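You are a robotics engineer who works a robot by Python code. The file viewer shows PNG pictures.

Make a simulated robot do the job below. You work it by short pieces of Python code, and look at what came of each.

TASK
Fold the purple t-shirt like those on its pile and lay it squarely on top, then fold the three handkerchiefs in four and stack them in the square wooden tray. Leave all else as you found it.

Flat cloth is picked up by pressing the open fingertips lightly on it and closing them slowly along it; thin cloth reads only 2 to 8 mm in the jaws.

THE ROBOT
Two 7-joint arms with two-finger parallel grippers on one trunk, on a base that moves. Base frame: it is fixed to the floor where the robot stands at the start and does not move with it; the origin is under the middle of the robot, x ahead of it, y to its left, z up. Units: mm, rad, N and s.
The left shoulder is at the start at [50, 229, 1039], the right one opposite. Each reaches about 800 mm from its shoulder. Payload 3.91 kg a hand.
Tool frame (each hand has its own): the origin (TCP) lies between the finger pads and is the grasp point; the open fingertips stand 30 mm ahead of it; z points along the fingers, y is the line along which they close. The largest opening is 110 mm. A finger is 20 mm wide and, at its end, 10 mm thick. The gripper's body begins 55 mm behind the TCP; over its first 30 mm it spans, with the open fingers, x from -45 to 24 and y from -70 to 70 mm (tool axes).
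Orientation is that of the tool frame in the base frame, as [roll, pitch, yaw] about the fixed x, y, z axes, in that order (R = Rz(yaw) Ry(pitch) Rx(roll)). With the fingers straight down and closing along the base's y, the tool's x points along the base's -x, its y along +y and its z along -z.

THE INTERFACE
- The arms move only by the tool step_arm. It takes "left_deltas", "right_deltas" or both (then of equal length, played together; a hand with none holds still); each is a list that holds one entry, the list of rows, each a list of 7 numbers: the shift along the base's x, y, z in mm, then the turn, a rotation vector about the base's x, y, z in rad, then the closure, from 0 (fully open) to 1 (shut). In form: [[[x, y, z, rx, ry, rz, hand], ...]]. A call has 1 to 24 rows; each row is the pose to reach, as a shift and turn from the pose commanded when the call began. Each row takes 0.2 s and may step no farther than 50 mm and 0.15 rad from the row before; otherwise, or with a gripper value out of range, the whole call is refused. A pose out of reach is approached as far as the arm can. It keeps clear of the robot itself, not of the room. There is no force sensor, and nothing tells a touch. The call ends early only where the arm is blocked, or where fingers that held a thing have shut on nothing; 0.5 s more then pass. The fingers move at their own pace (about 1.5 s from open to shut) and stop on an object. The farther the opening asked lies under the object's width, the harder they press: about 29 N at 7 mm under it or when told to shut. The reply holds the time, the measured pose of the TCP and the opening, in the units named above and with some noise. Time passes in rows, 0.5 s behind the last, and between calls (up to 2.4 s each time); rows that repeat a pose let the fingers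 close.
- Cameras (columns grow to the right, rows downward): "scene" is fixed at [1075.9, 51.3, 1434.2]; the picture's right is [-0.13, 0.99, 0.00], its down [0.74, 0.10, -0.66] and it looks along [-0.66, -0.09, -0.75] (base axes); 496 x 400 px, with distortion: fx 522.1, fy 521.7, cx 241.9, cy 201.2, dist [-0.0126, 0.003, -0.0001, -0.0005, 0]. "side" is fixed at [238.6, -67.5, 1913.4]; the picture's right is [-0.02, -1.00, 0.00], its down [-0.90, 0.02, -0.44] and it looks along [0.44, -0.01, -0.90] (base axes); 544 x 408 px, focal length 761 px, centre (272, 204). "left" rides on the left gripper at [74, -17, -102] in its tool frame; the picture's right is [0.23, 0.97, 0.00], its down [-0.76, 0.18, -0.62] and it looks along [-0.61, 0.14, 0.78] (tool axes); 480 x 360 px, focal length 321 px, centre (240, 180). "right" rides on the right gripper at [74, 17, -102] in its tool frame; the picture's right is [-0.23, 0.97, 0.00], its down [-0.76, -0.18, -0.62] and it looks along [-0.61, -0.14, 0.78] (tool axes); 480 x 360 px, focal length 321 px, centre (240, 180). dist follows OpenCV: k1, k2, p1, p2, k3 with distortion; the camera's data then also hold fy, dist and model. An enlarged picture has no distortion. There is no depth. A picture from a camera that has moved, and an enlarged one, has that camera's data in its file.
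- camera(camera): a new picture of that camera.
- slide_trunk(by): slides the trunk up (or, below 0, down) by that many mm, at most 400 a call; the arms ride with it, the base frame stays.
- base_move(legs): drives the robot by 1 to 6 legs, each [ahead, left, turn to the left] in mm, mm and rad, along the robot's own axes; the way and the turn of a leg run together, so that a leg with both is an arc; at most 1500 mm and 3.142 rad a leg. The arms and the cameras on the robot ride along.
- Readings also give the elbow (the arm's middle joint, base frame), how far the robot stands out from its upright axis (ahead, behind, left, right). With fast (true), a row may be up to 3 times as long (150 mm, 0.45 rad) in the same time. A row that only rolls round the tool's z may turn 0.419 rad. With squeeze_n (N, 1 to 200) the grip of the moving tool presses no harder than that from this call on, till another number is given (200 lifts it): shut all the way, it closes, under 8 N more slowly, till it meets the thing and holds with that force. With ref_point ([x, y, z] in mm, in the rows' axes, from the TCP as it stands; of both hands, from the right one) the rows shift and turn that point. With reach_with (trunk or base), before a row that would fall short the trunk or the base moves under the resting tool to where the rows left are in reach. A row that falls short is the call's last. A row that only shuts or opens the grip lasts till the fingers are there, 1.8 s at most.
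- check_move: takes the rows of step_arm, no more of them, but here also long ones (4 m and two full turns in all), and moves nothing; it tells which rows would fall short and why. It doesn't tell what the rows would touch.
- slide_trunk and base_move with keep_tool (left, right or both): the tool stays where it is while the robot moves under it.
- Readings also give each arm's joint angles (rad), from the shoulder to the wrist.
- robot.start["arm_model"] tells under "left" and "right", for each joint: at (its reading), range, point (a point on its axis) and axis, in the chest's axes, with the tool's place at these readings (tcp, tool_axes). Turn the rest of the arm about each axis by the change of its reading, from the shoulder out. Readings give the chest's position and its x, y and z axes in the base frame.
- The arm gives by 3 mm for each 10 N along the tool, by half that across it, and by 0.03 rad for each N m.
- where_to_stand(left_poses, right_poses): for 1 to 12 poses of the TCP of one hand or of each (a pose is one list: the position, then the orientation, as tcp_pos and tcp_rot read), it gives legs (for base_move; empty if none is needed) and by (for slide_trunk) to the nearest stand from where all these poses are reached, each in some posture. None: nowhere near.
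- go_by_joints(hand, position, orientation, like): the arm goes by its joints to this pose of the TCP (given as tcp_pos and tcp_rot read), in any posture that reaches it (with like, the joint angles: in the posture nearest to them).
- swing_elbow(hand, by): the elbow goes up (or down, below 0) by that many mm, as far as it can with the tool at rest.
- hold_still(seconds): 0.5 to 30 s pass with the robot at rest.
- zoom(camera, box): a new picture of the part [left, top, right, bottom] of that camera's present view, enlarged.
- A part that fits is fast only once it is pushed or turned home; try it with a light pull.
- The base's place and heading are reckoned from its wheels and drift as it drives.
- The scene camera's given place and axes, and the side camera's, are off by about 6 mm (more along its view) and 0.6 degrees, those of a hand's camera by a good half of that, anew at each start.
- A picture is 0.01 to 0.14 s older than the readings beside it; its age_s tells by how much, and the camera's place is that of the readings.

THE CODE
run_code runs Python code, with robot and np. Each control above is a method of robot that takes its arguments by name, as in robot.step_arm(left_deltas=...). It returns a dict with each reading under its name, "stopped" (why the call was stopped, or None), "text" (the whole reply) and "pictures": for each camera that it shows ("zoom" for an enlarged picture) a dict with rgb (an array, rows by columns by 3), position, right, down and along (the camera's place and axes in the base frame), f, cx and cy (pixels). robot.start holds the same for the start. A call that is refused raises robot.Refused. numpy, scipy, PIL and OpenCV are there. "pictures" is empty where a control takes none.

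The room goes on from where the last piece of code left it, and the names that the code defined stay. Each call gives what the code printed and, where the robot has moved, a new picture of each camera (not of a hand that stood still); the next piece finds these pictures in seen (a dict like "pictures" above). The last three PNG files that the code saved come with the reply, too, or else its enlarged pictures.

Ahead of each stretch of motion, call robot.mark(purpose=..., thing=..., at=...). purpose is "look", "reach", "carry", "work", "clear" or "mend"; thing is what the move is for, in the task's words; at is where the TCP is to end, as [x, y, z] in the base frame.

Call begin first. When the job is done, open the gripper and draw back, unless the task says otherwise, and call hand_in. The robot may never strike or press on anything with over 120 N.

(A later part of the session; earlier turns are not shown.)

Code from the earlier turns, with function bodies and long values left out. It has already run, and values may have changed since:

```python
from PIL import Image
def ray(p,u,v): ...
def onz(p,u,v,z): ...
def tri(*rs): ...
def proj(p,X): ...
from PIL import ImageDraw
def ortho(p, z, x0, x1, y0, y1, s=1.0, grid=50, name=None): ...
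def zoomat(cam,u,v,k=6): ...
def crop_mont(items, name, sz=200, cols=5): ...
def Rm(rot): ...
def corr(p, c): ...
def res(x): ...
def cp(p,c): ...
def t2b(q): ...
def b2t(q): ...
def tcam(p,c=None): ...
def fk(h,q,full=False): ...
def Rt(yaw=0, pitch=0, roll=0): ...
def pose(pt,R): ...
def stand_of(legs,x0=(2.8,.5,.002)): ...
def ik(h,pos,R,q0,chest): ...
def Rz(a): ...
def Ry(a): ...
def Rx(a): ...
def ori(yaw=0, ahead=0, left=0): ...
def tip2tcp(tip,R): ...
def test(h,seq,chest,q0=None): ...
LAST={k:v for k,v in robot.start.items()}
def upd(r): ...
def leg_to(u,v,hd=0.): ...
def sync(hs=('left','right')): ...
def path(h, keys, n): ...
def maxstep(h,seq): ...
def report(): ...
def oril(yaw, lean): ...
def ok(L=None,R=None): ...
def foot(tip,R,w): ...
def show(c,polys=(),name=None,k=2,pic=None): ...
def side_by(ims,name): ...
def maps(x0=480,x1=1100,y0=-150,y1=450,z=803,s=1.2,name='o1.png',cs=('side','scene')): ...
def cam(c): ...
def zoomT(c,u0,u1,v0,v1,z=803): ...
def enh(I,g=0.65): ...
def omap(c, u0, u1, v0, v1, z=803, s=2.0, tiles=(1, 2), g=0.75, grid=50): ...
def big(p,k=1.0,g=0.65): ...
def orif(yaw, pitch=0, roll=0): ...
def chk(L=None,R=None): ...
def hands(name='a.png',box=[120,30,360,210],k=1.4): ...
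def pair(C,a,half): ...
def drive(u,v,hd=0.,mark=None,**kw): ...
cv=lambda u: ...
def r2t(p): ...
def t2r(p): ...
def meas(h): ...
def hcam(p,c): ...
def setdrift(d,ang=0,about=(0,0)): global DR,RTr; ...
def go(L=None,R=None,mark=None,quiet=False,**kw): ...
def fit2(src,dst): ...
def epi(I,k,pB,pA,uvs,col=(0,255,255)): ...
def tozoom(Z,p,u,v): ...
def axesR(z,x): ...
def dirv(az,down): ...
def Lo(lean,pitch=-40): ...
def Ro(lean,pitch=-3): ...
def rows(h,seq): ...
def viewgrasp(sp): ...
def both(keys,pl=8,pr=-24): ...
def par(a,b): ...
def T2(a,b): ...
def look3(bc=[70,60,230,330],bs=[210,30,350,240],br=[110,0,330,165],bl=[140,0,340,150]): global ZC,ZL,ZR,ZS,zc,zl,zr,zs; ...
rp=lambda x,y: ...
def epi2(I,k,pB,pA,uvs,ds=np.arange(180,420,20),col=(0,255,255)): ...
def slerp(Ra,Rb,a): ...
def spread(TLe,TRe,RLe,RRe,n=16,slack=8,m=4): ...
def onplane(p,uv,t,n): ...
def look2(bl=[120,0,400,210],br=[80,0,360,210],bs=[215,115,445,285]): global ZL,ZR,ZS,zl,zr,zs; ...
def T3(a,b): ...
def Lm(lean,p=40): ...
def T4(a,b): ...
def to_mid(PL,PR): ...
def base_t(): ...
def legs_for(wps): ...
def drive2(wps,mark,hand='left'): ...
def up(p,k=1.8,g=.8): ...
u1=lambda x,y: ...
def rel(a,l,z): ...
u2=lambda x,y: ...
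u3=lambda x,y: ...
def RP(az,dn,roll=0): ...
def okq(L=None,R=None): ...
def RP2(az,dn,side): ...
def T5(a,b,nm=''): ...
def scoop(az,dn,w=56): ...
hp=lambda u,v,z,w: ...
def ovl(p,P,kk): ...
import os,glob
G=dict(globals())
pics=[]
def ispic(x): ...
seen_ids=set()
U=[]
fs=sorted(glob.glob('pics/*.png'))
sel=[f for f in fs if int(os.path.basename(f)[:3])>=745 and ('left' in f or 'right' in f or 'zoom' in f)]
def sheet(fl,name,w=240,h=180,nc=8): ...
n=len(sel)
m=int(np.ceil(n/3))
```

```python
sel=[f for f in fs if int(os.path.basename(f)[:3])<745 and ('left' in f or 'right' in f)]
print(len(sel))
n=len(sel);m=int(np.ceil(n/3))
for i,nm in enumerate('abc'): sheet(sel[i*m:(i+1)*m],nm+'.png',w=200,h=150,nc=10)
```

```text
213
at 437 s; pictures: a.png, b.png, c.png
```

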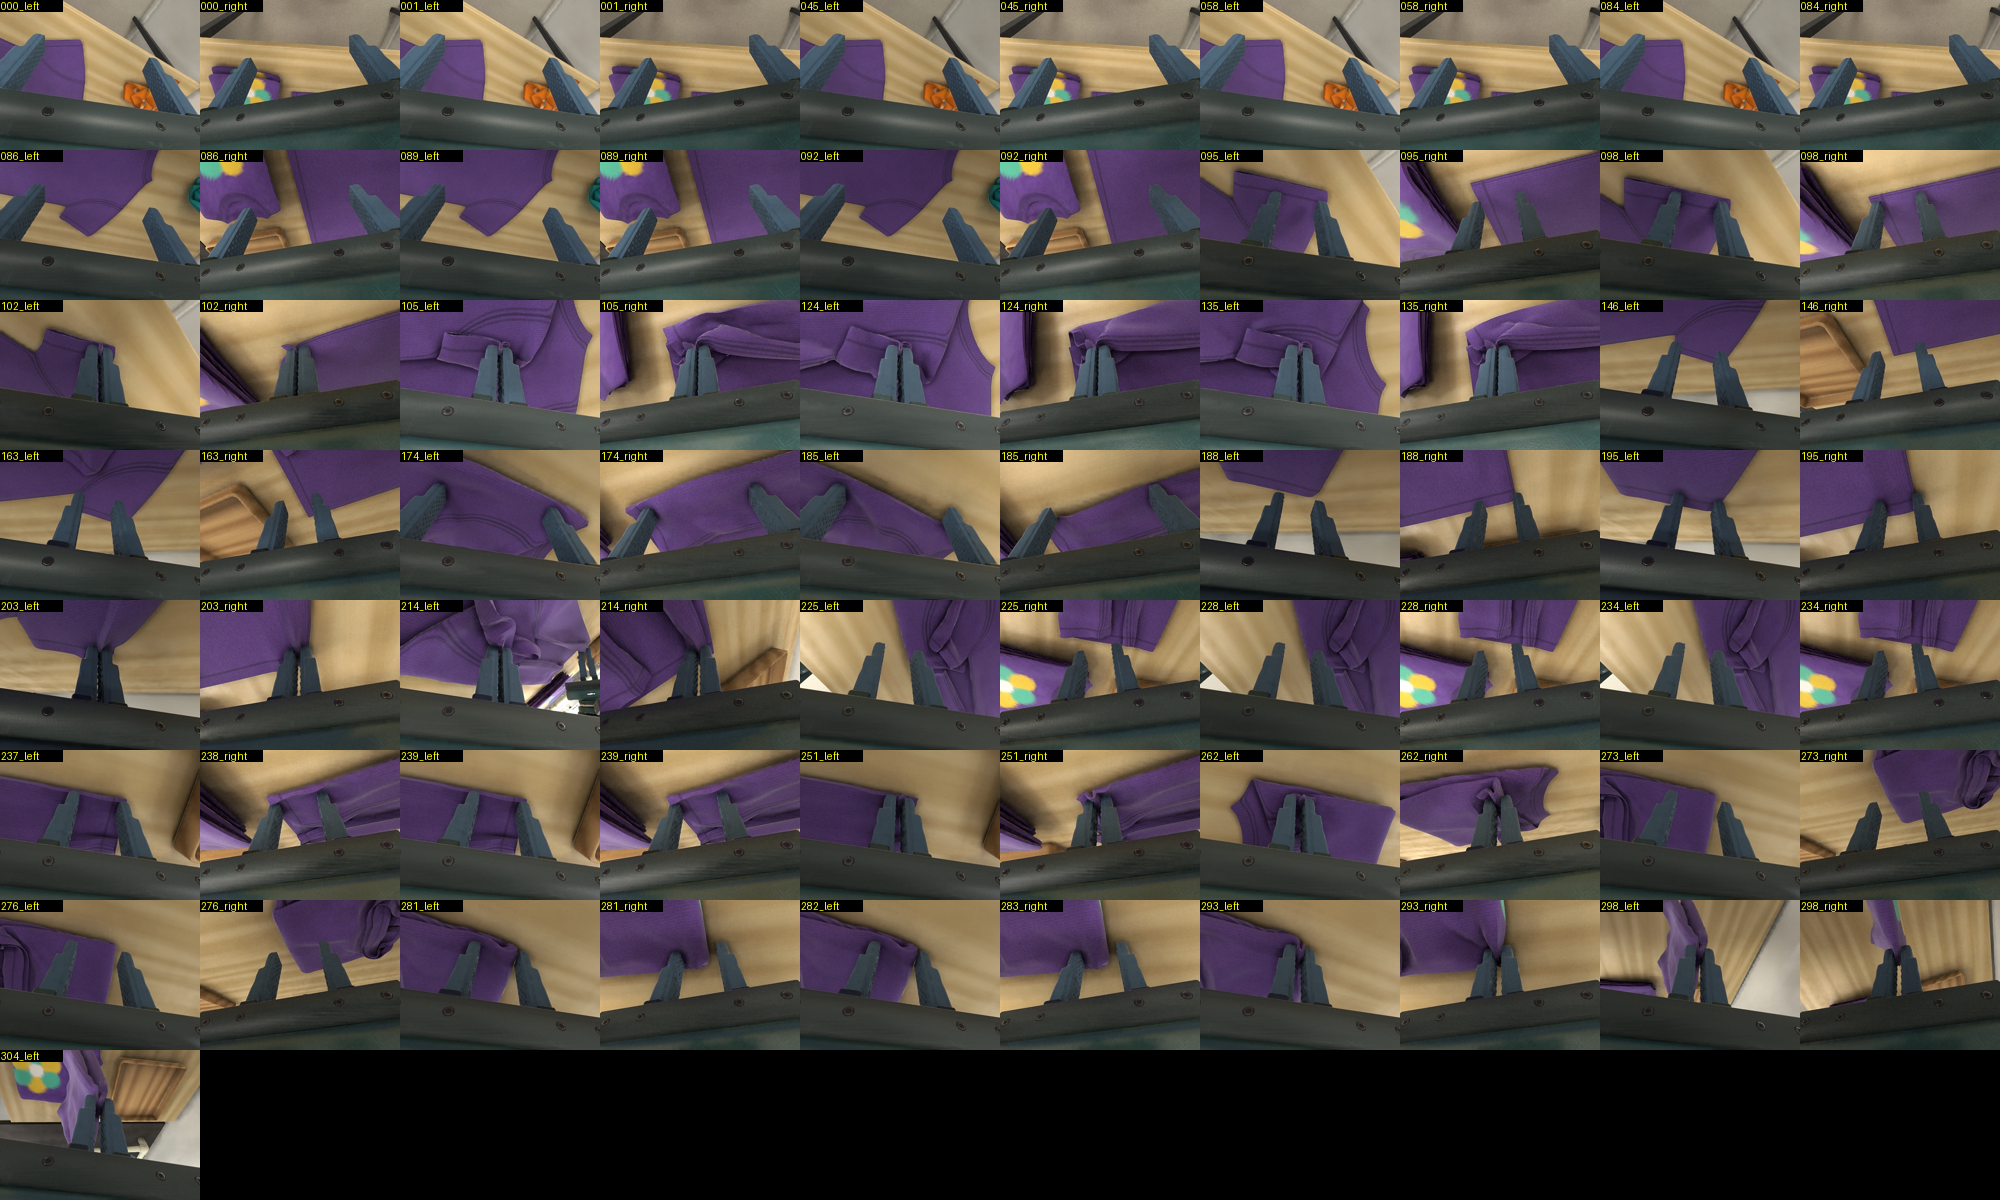

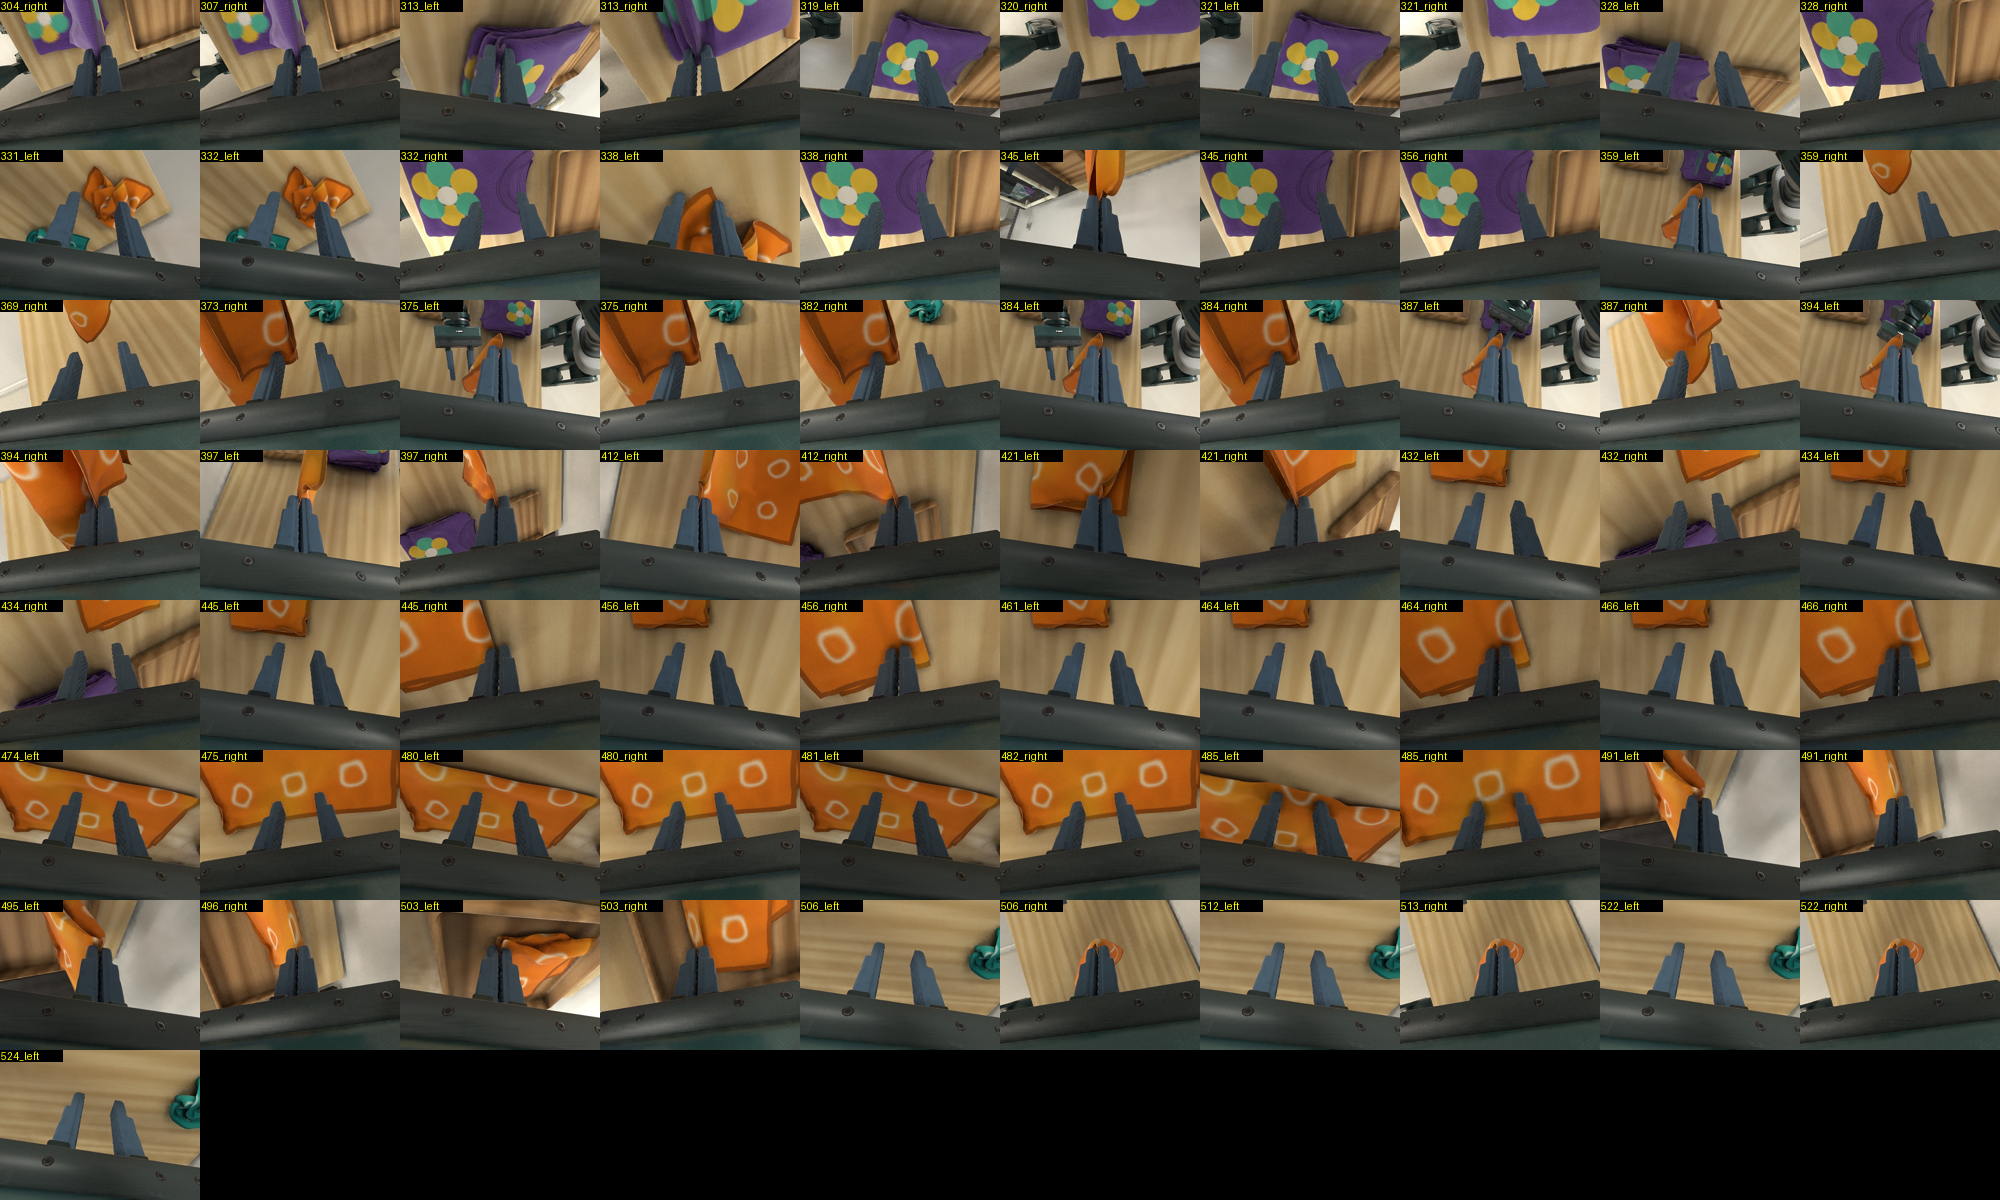

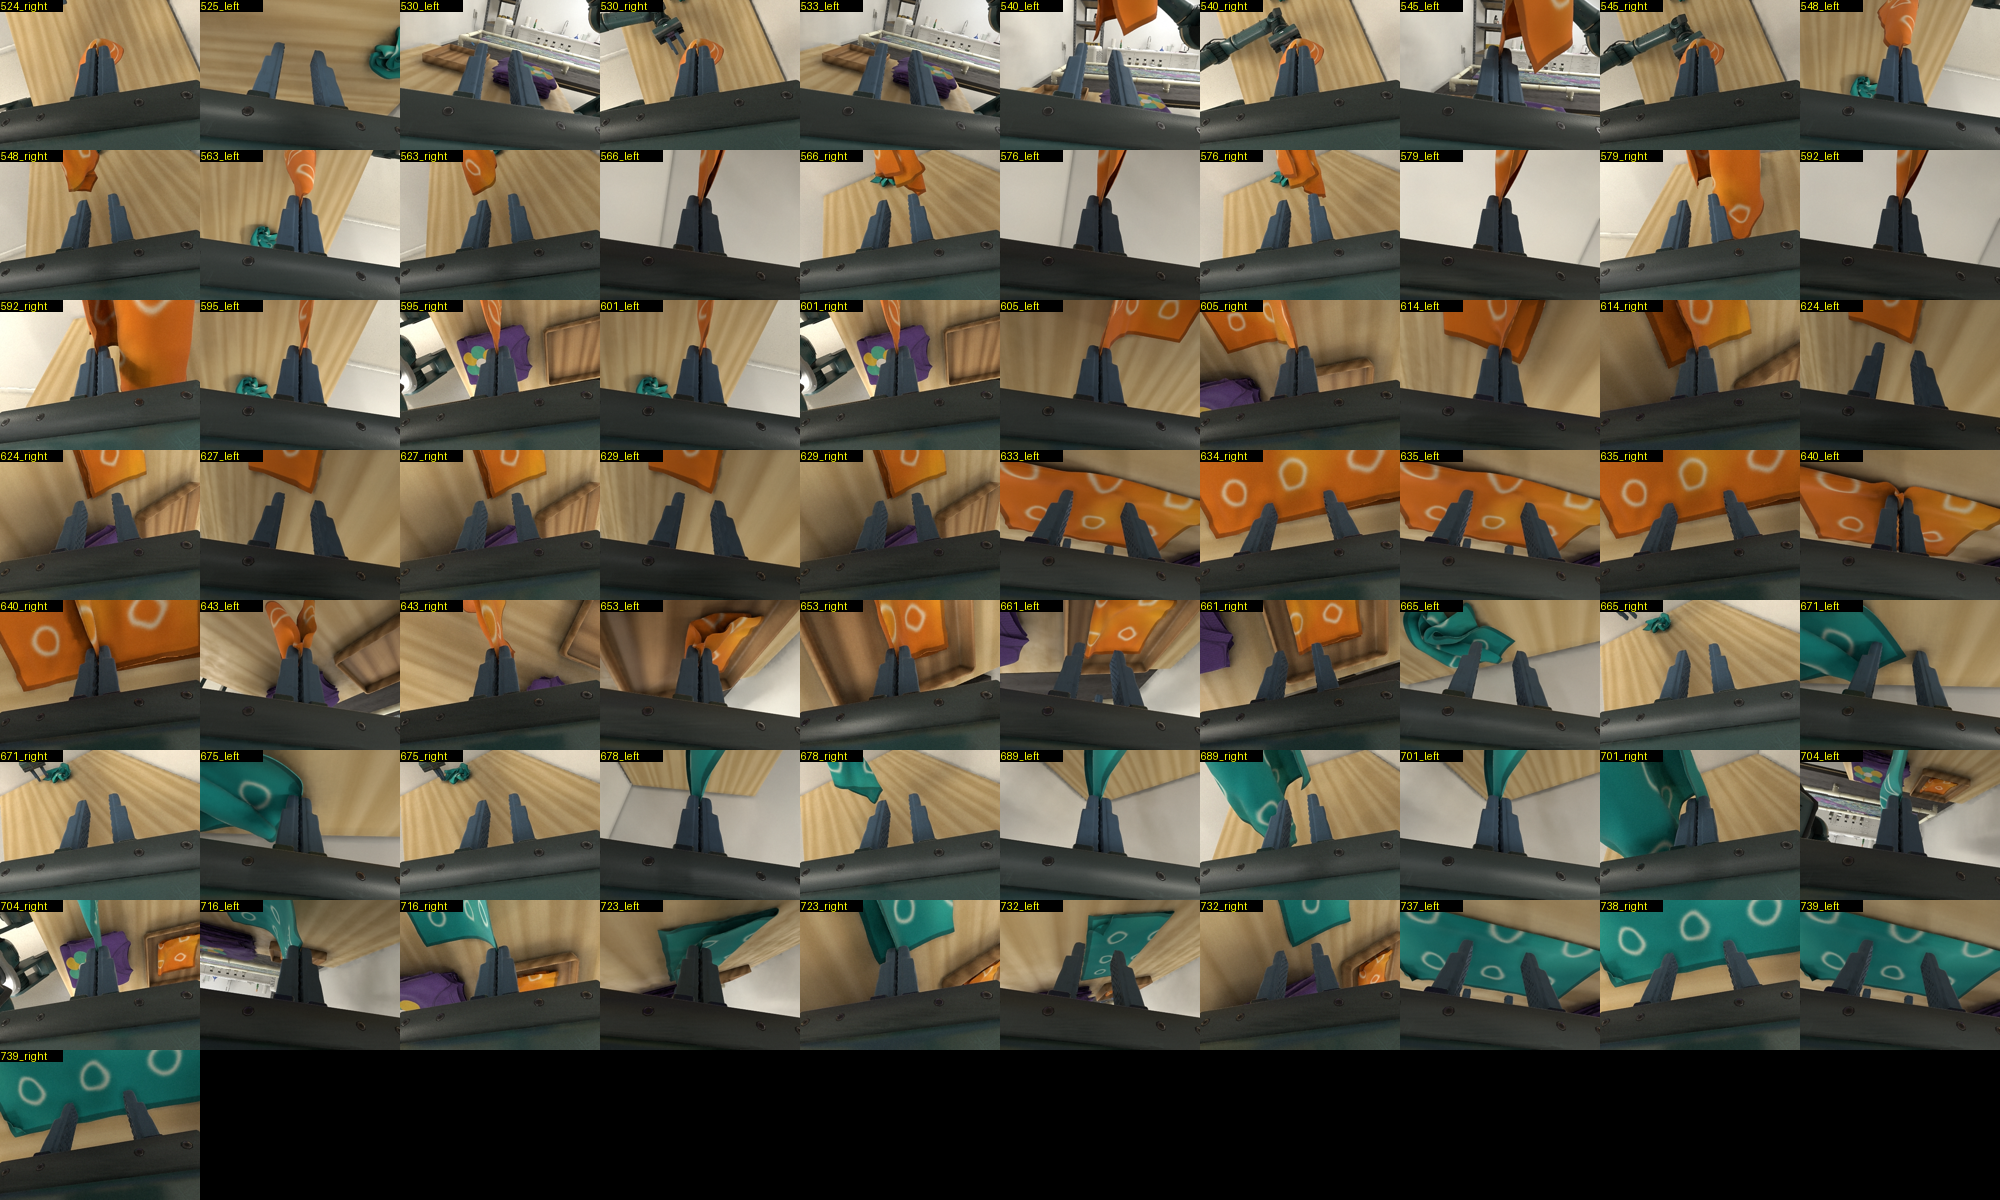

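```python
def ld(n,k=2,rot=180,g=0.75):
    I=Image.open(f'pics/{n}.png').convert('RGB');I=enh(I,g).rotate(rot);return I.resize((int(I.width*k),int(I.height*k)),Image.LANCZOS)
side_by([ld('530_left',2,0),ld('540_left',2,0)],'a.png')
side_by([ld('704_left',2),ld('796_left',2)],'b.png')
side_by([ld('801_left',2),ld('789_left',2)],'c.png')
```

```text
at 437 s; pictures: a.png, b.png, c.png
```

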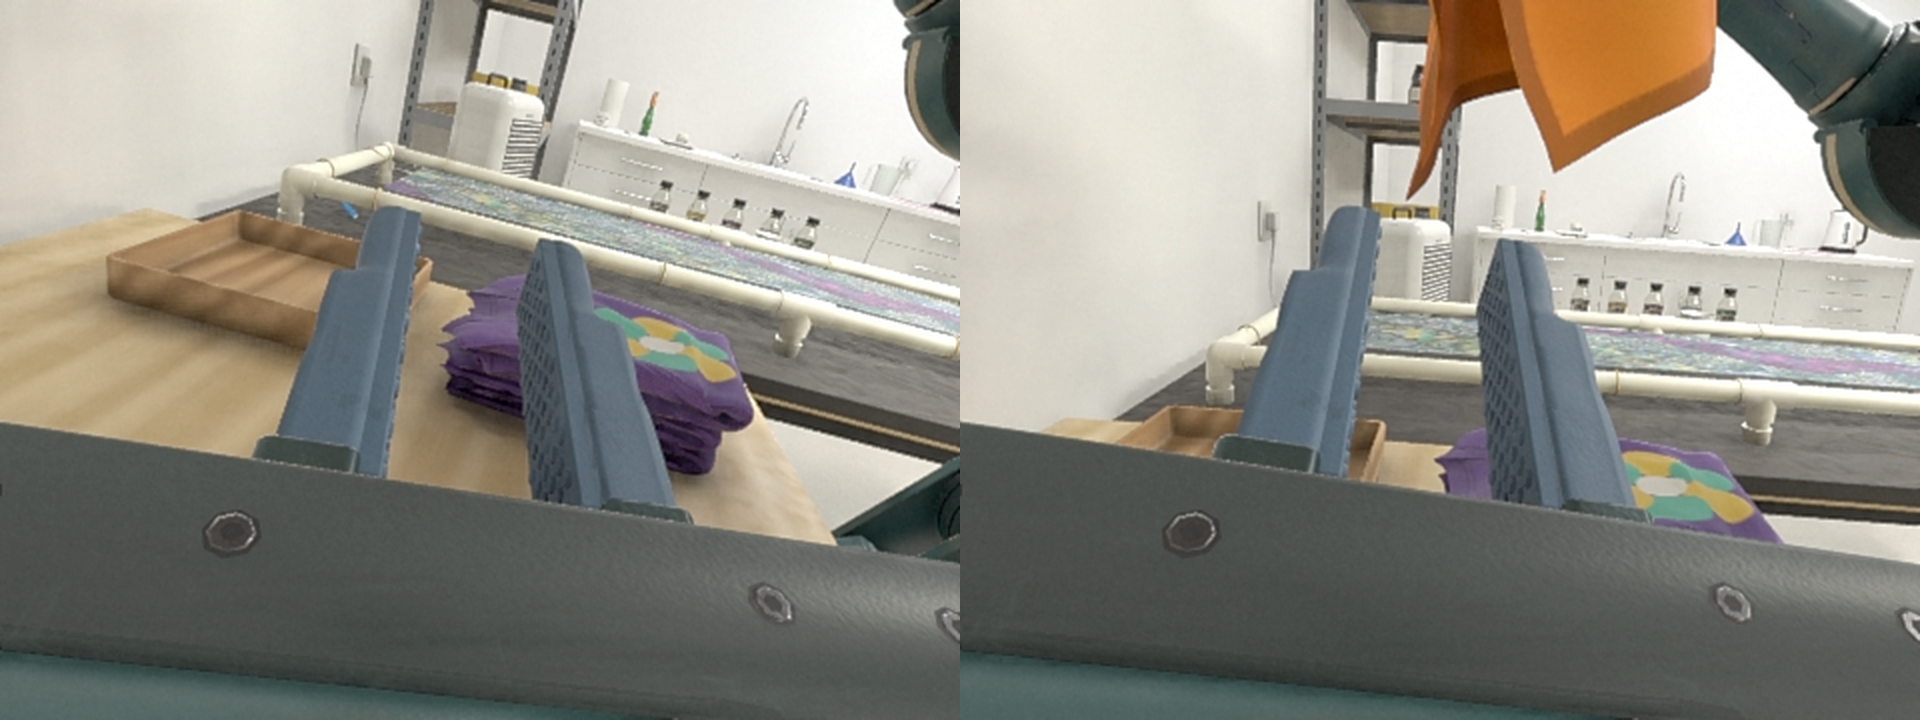

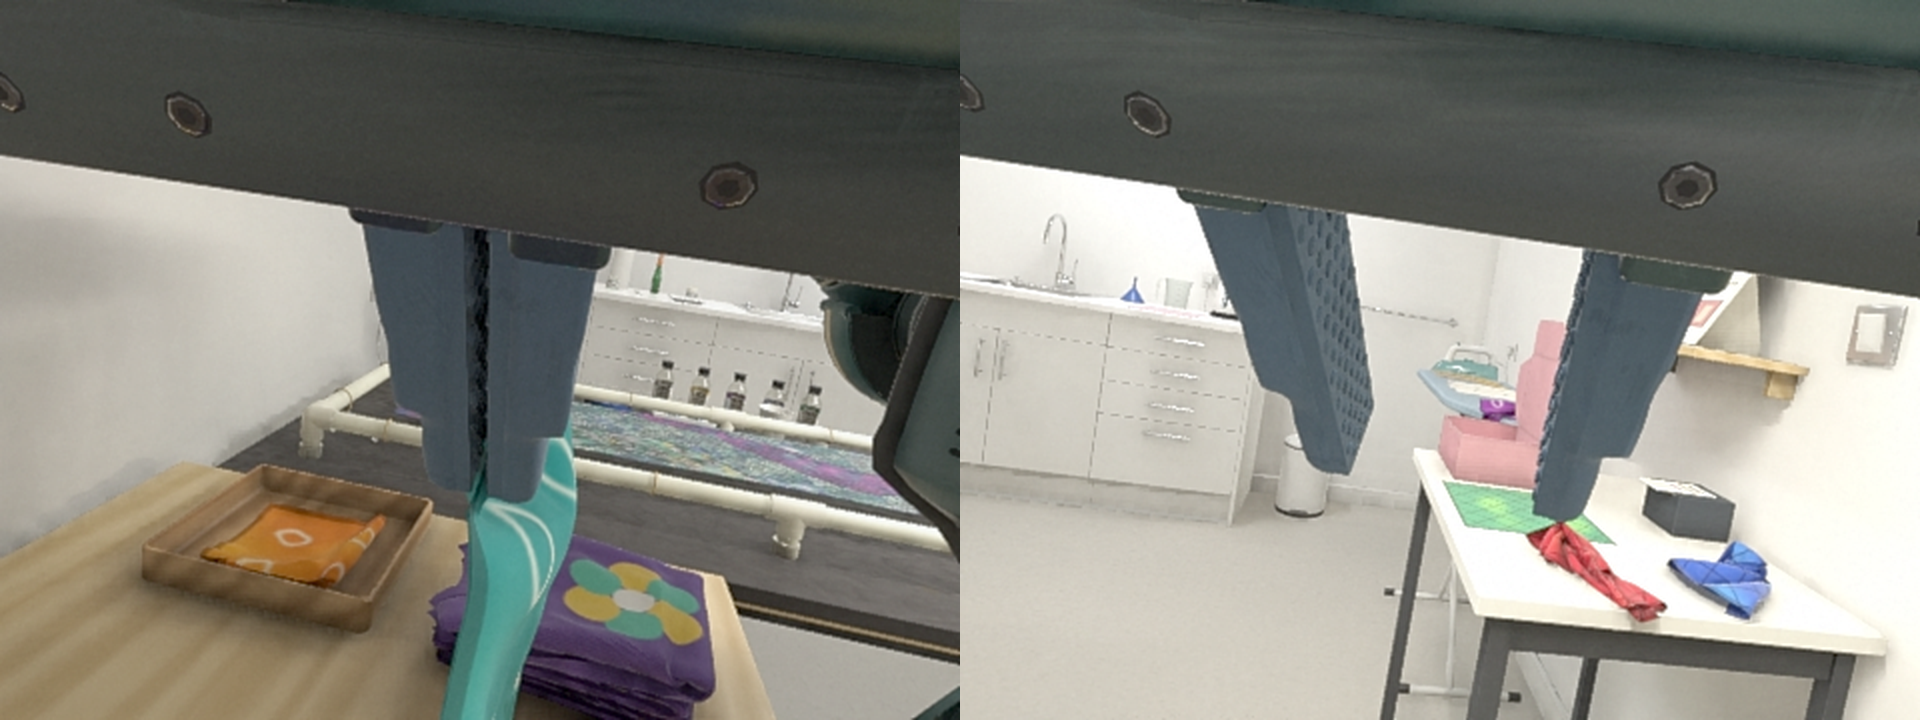

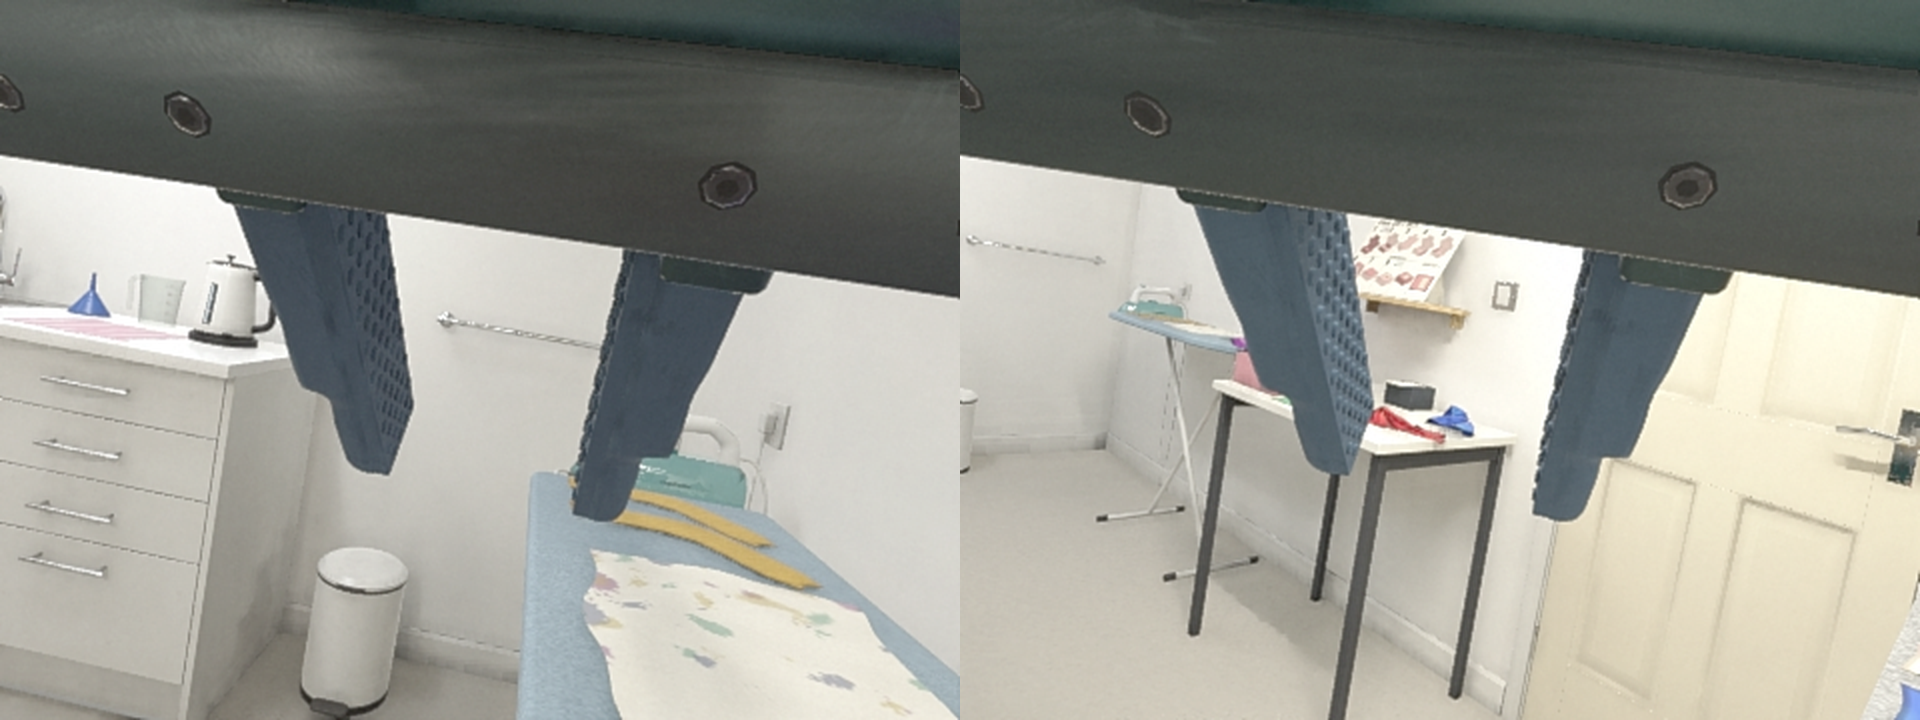

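```python
def ldz(n,w=900,rot=0,g=0.7):
    I=Image.open(f'pics/{n}.png').convert('RGB');I=enh(I,g).rotate(rot);return I.resize((w,int(I.height*w/I.width)),Image.LANCZOS)
side_by([ldz('861_zoom'),ldz('862_zoom')],'a.png')
side_by([ldz('865_zoom'),ldz('866_zoom')],'b.png')
side_by([ldz('885_left'),ldz('886_zoom')],'c.png')
```

```text
at 437 s; pictures: a.png, b.png, c.png
```

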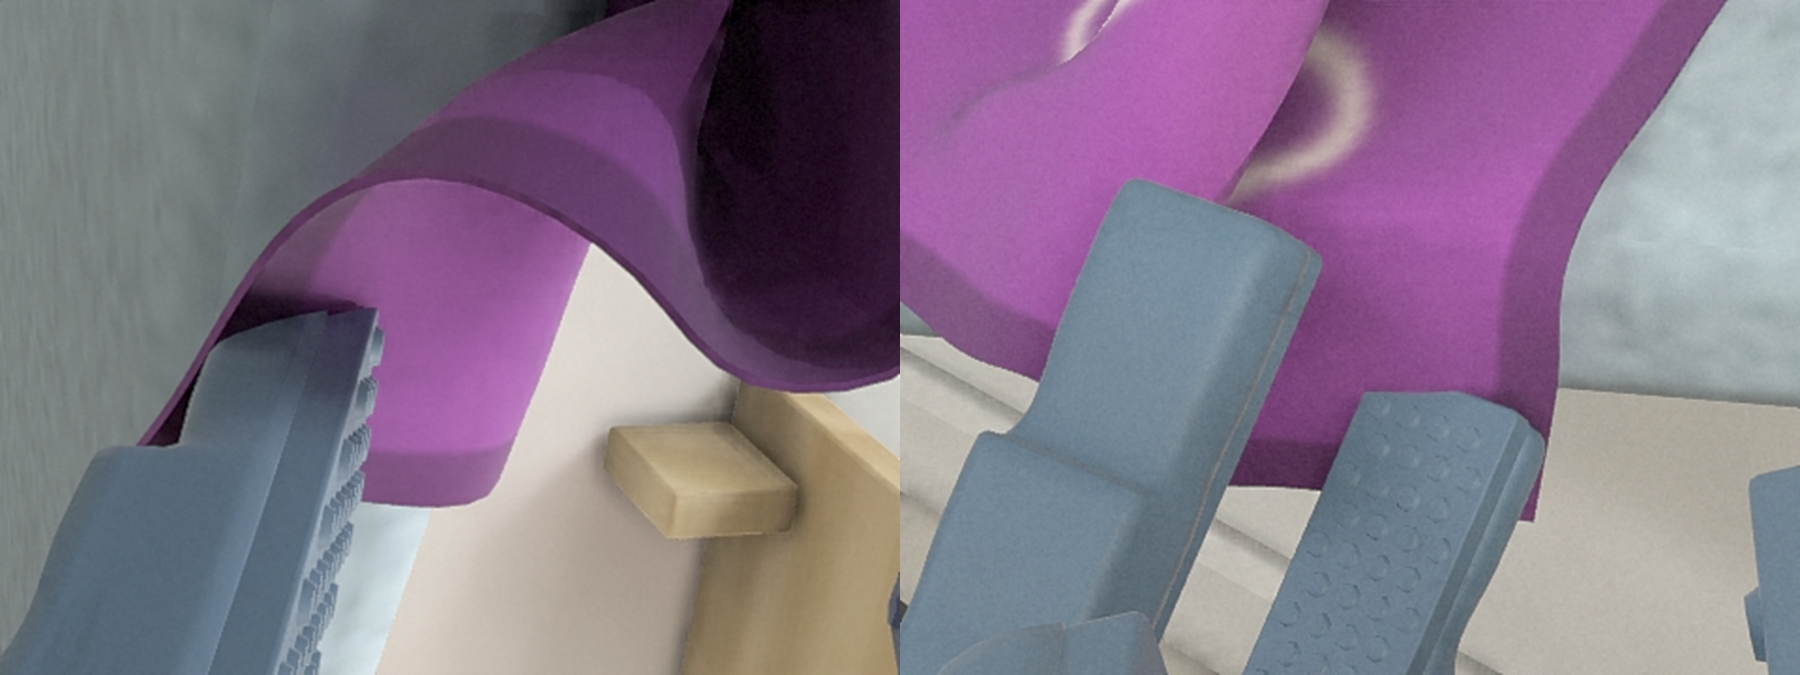

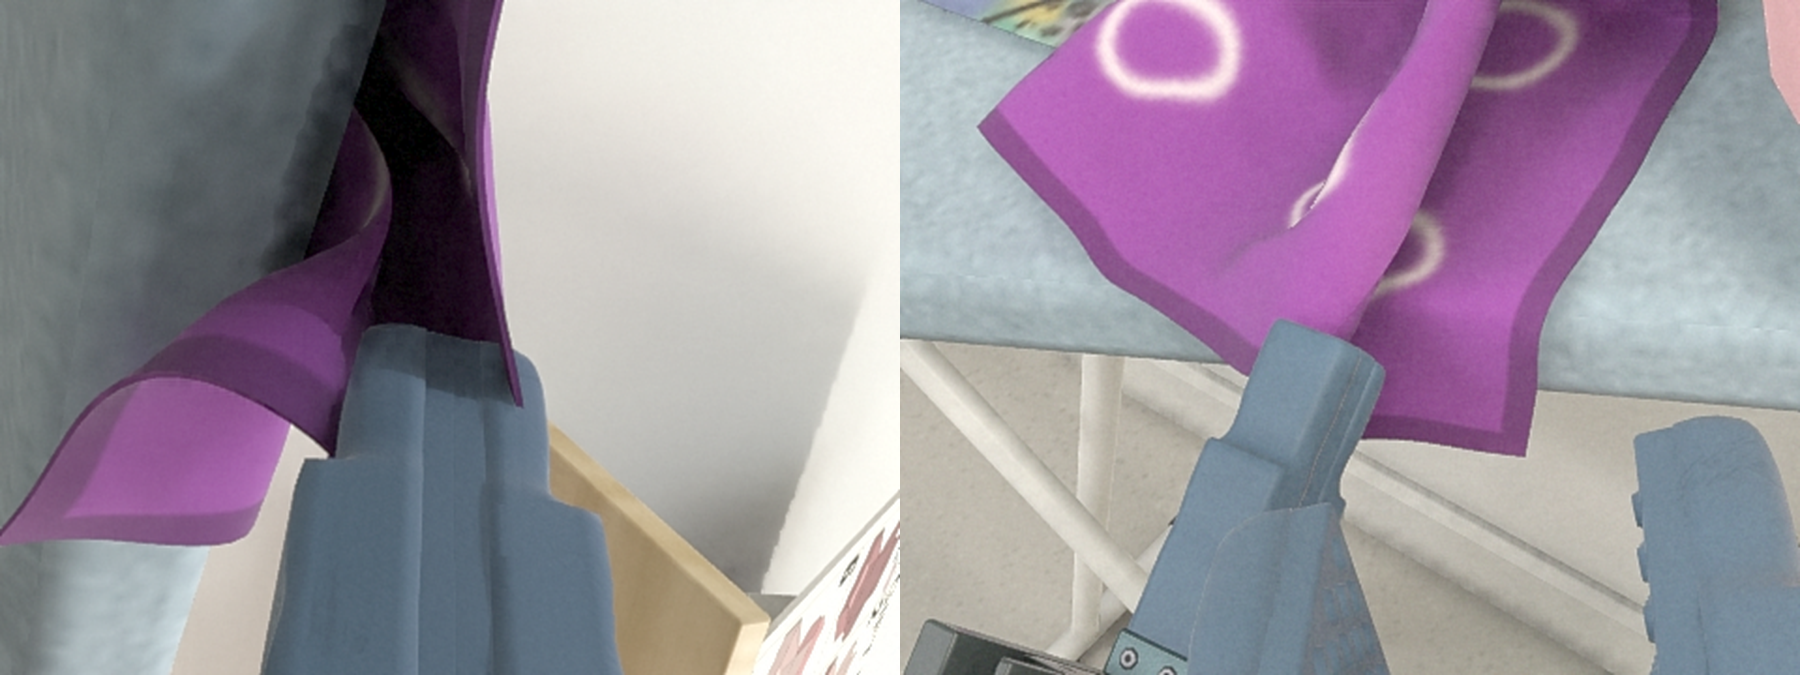

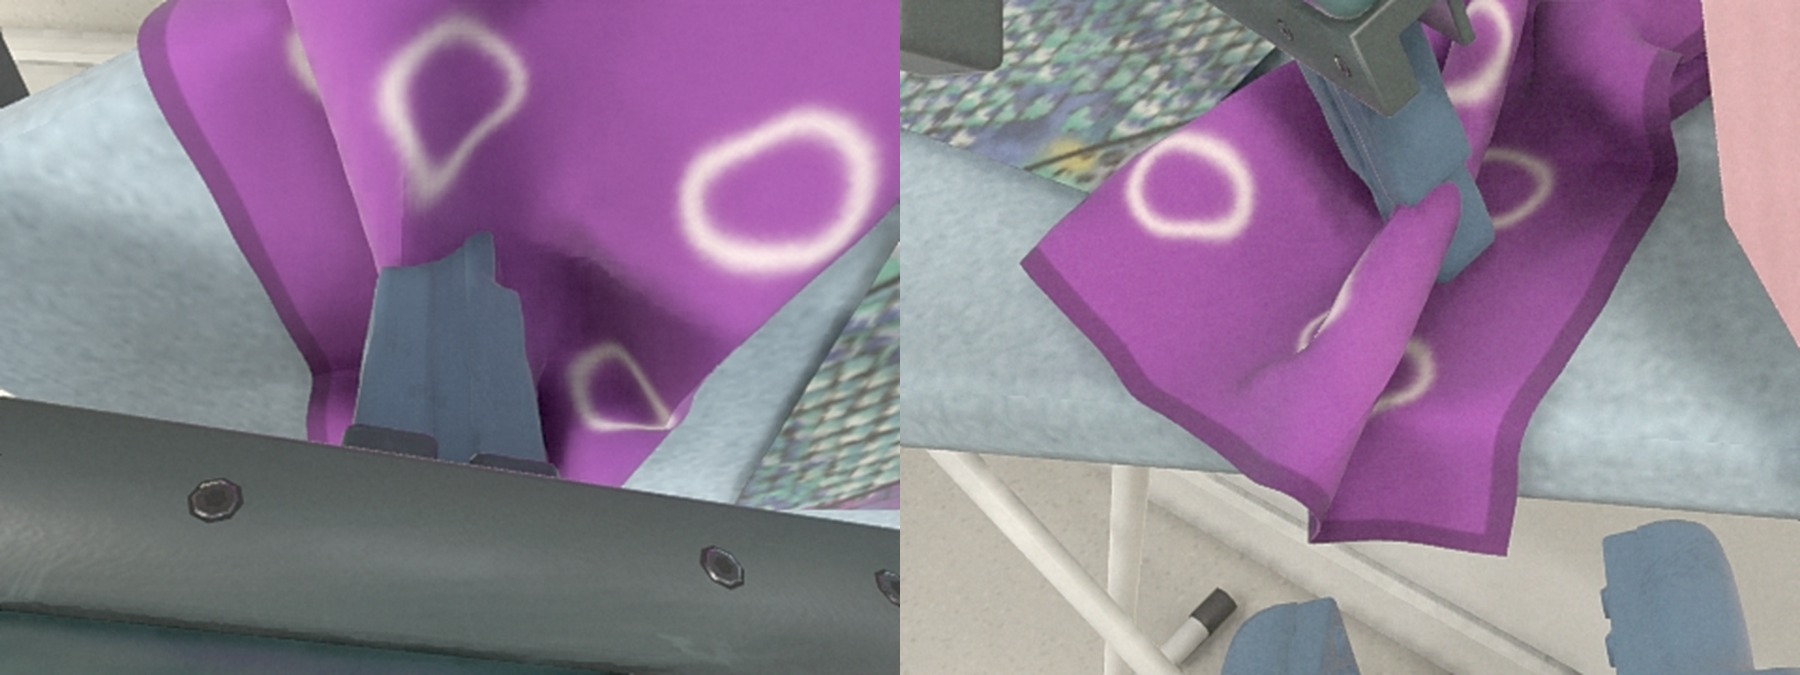

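```python
print(LAST['trunk travel left (down, up)'],LAST['chest position'])
hd=base_t()[1]
for z in(1200,1280,1350):
  for a in (430,500):
    kL=[(3,(-1750,338,860),None,20),(18,rel(a,170,z),orif(hd+15,45),50)]
    kR=[(3,(-1551,335,860),None,20),(18,rel(a,-170,z),orif(hd-15,45),50)]
    print(z,a,okq(L=kL),'|',okq(R=kR))
for nm in ('801_right','805_right','880_left','886_zoom'):
    print(nm,Image.open(f'pics/{nm}.png').info)
```

```text
[-349.0, 154.0] [-1647.5, 437.4, 1128.4]
1200 430 ok | ok
1200 500 ok | ok
1280 430 ok | ok
1280 500 ok | ok
1350 430 ok | ok
1350 500 ok | ok
801_right {}
805_right {}
880_left {}
886_zoom {}
at 437 s; pictures: scene, side
```

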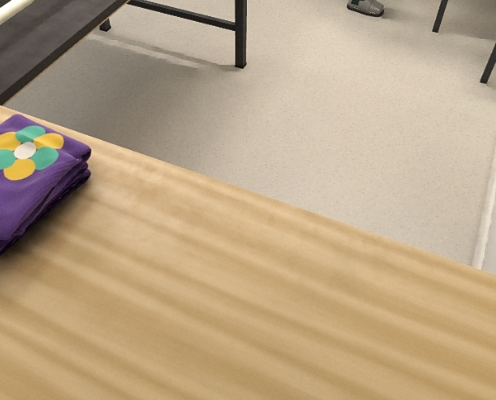

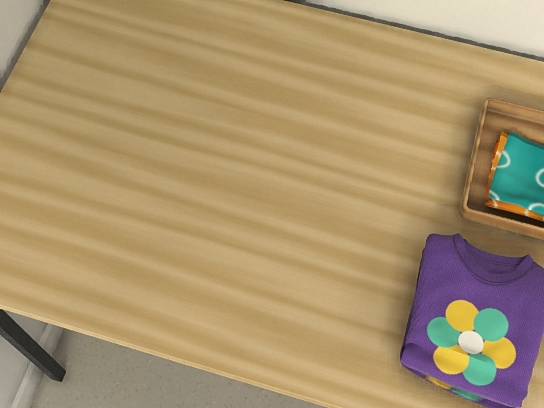

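```python
kL=[(3,(-1750,338,860),None,20),(18,rel(430,170,1380),orif(hd+18,45),60)]
kR=[(3,(-1551,335,860),None,20),(18,rel(430,-170,1380),orif(hd-18,45),60)]
if ok(kL,kR):
    go(kL,kR,mark=('clear','blue cloth'))
    print(LAST['stands out'] if 'stands out' in LAST else [k for k in LAST])
```

```text
left tip [-1850.2   307.8  1380.1] err [0.8 0.  0.1] rot err 0.4 w 60.1 q [2.616, 0.489, -1.56, 1.459, 1.684, -1.923, 1.182]
right tip [-1511.7   302.   1379.9] err [-0.6  1.6 -0.1] rot err 0.3 w 60.1 q [2.653, 0.49, -1.62, 1.463, -1.429, 1.887, -1.963]
elbows [-2044.3    73.8  1373.9] [-1329.9    50.4  1378. ]
[450.0, 300.0, 420.0, 420.0]
at 442 s; pictures: scene, right, left, side
```

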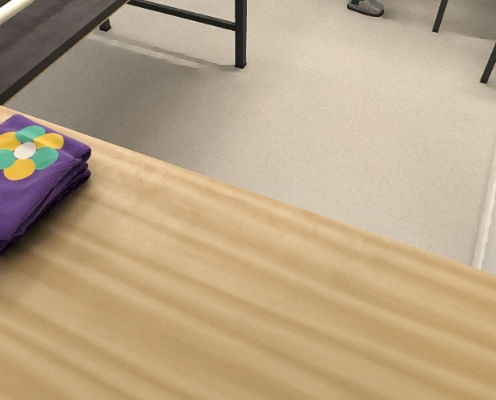

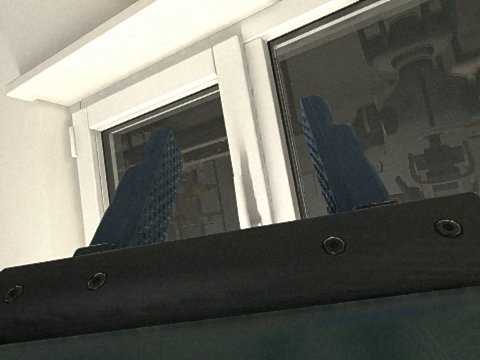

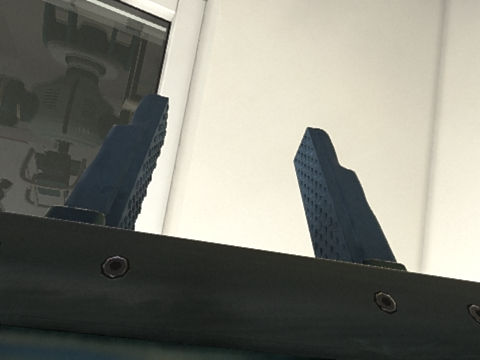

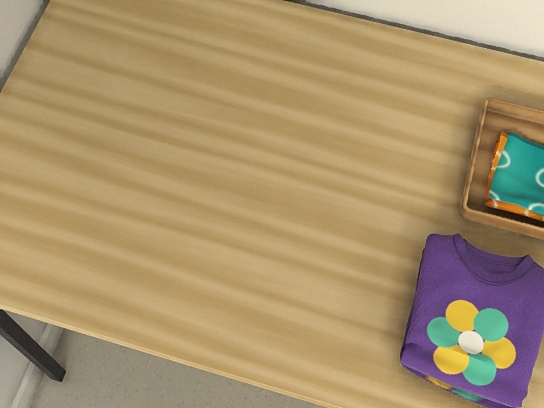

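```python
drive2([(-1680,-230,58),(-1640,-300,28),(-1590,-350,-2),(-1540,-390,-30)],('look','third handkerchief'))
pl_,pr_=cam('left'),cam('right');ZL,ZR=hcam(pl_,'left'),hcam(pr_,'right')
def upi(p,k=2,g=0.8,crop=None):
    I=enh(Image.fromarray(p['rgb']),g).rotate(180);return I.resize((int(I.width*k),int(I.height*k)),Image.LANCZOS)
side_by([upi(pl_),upi(pr_)],'a.png')
```

```text
stand (array([-1549.7,  -385.2,     0. ]), np.float64(-31.67097919210463)) None
left tip [-1094.4  -469.5  1380.8] err [0.  0.  0.1] rot err 0.0 w 60.1 q [2.616, 0.489, -1.56, 1.457, 1.684, -1.923, 1.178]
right tip [-1271.9  -758.2  1379.8] err [0. 0. 0.] rot err 0.0 w 60.1 q [2.653, 0.492, -1.62, 1.463, -1.429, 1.887, -1.963]
at 449 s; pictures: scene, right, left, side, a.png
```

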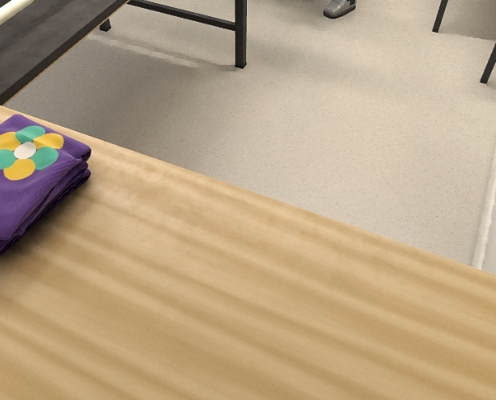

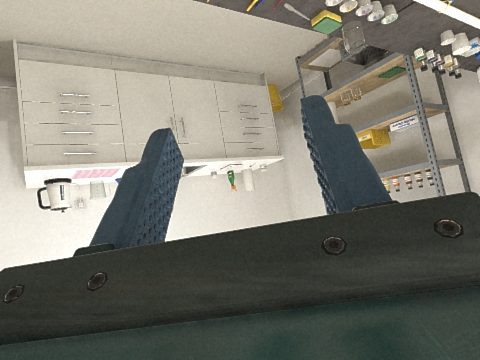

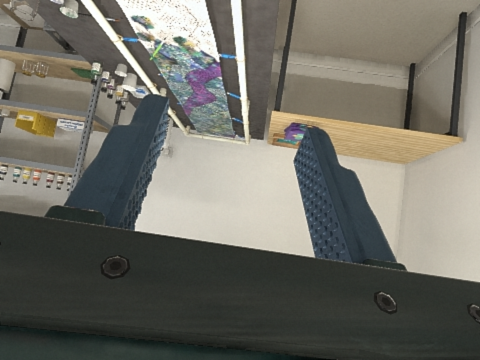

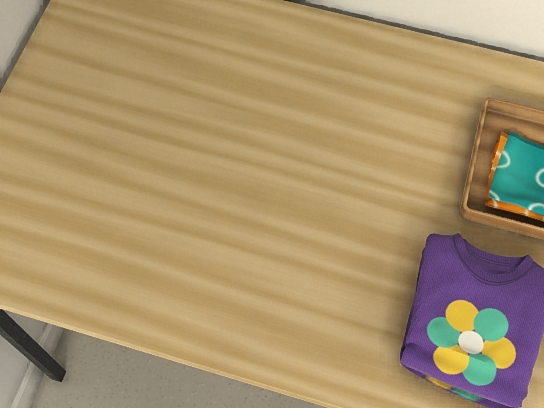

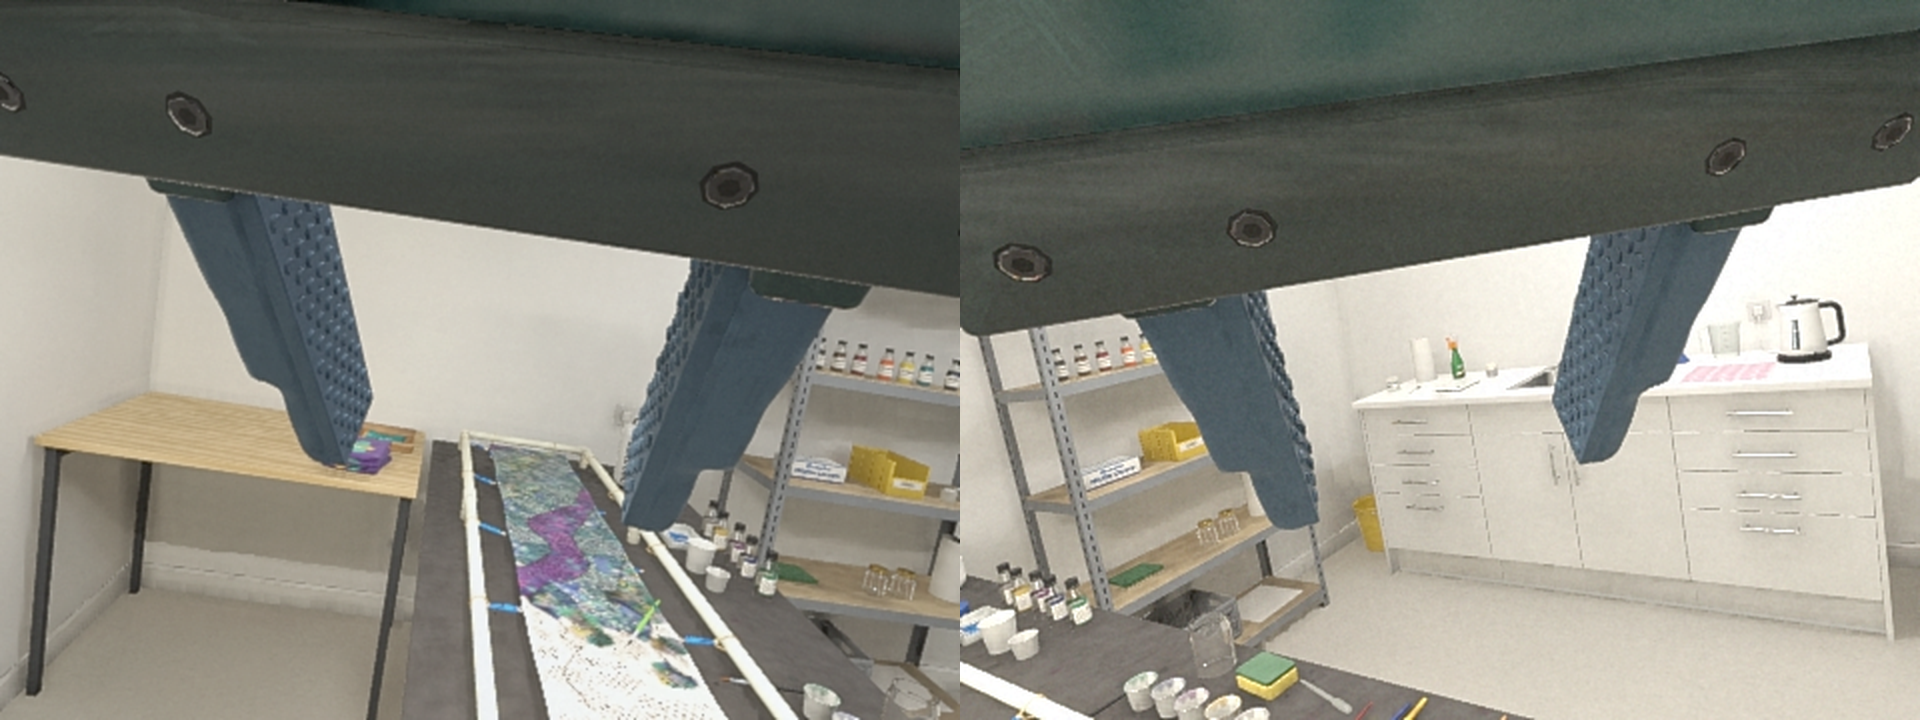

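```python
def zu(c,box,w=900,g=0.85):
    p=robot.zoom(camera=c,box=box)['pictures']['zoom'];I=enh(Image.fromarray(p['rgb']),g).rotate(180);return I.resize((w,int(I.height*w/I.width)),Image.LANCZOS),p
A,zA=zu('left',[60,40,180,130]);B_,zB=zu('right',[350,20,480,118])
side_by([A,B_],'a.png')
C_,zC=zu('right',[40,140,160,230]);D_,zD=zu('right',[170,135,300,233])
side_by([C_,D_],'b.png')
E_,zE=zu('left',[0,60,160,180]);F_,zF=zu('right',[220,0,380,120])
side_by([E_,F_],'c.png')
```

```text
at 449 s; pictures: a.png, b.png, c.png
```

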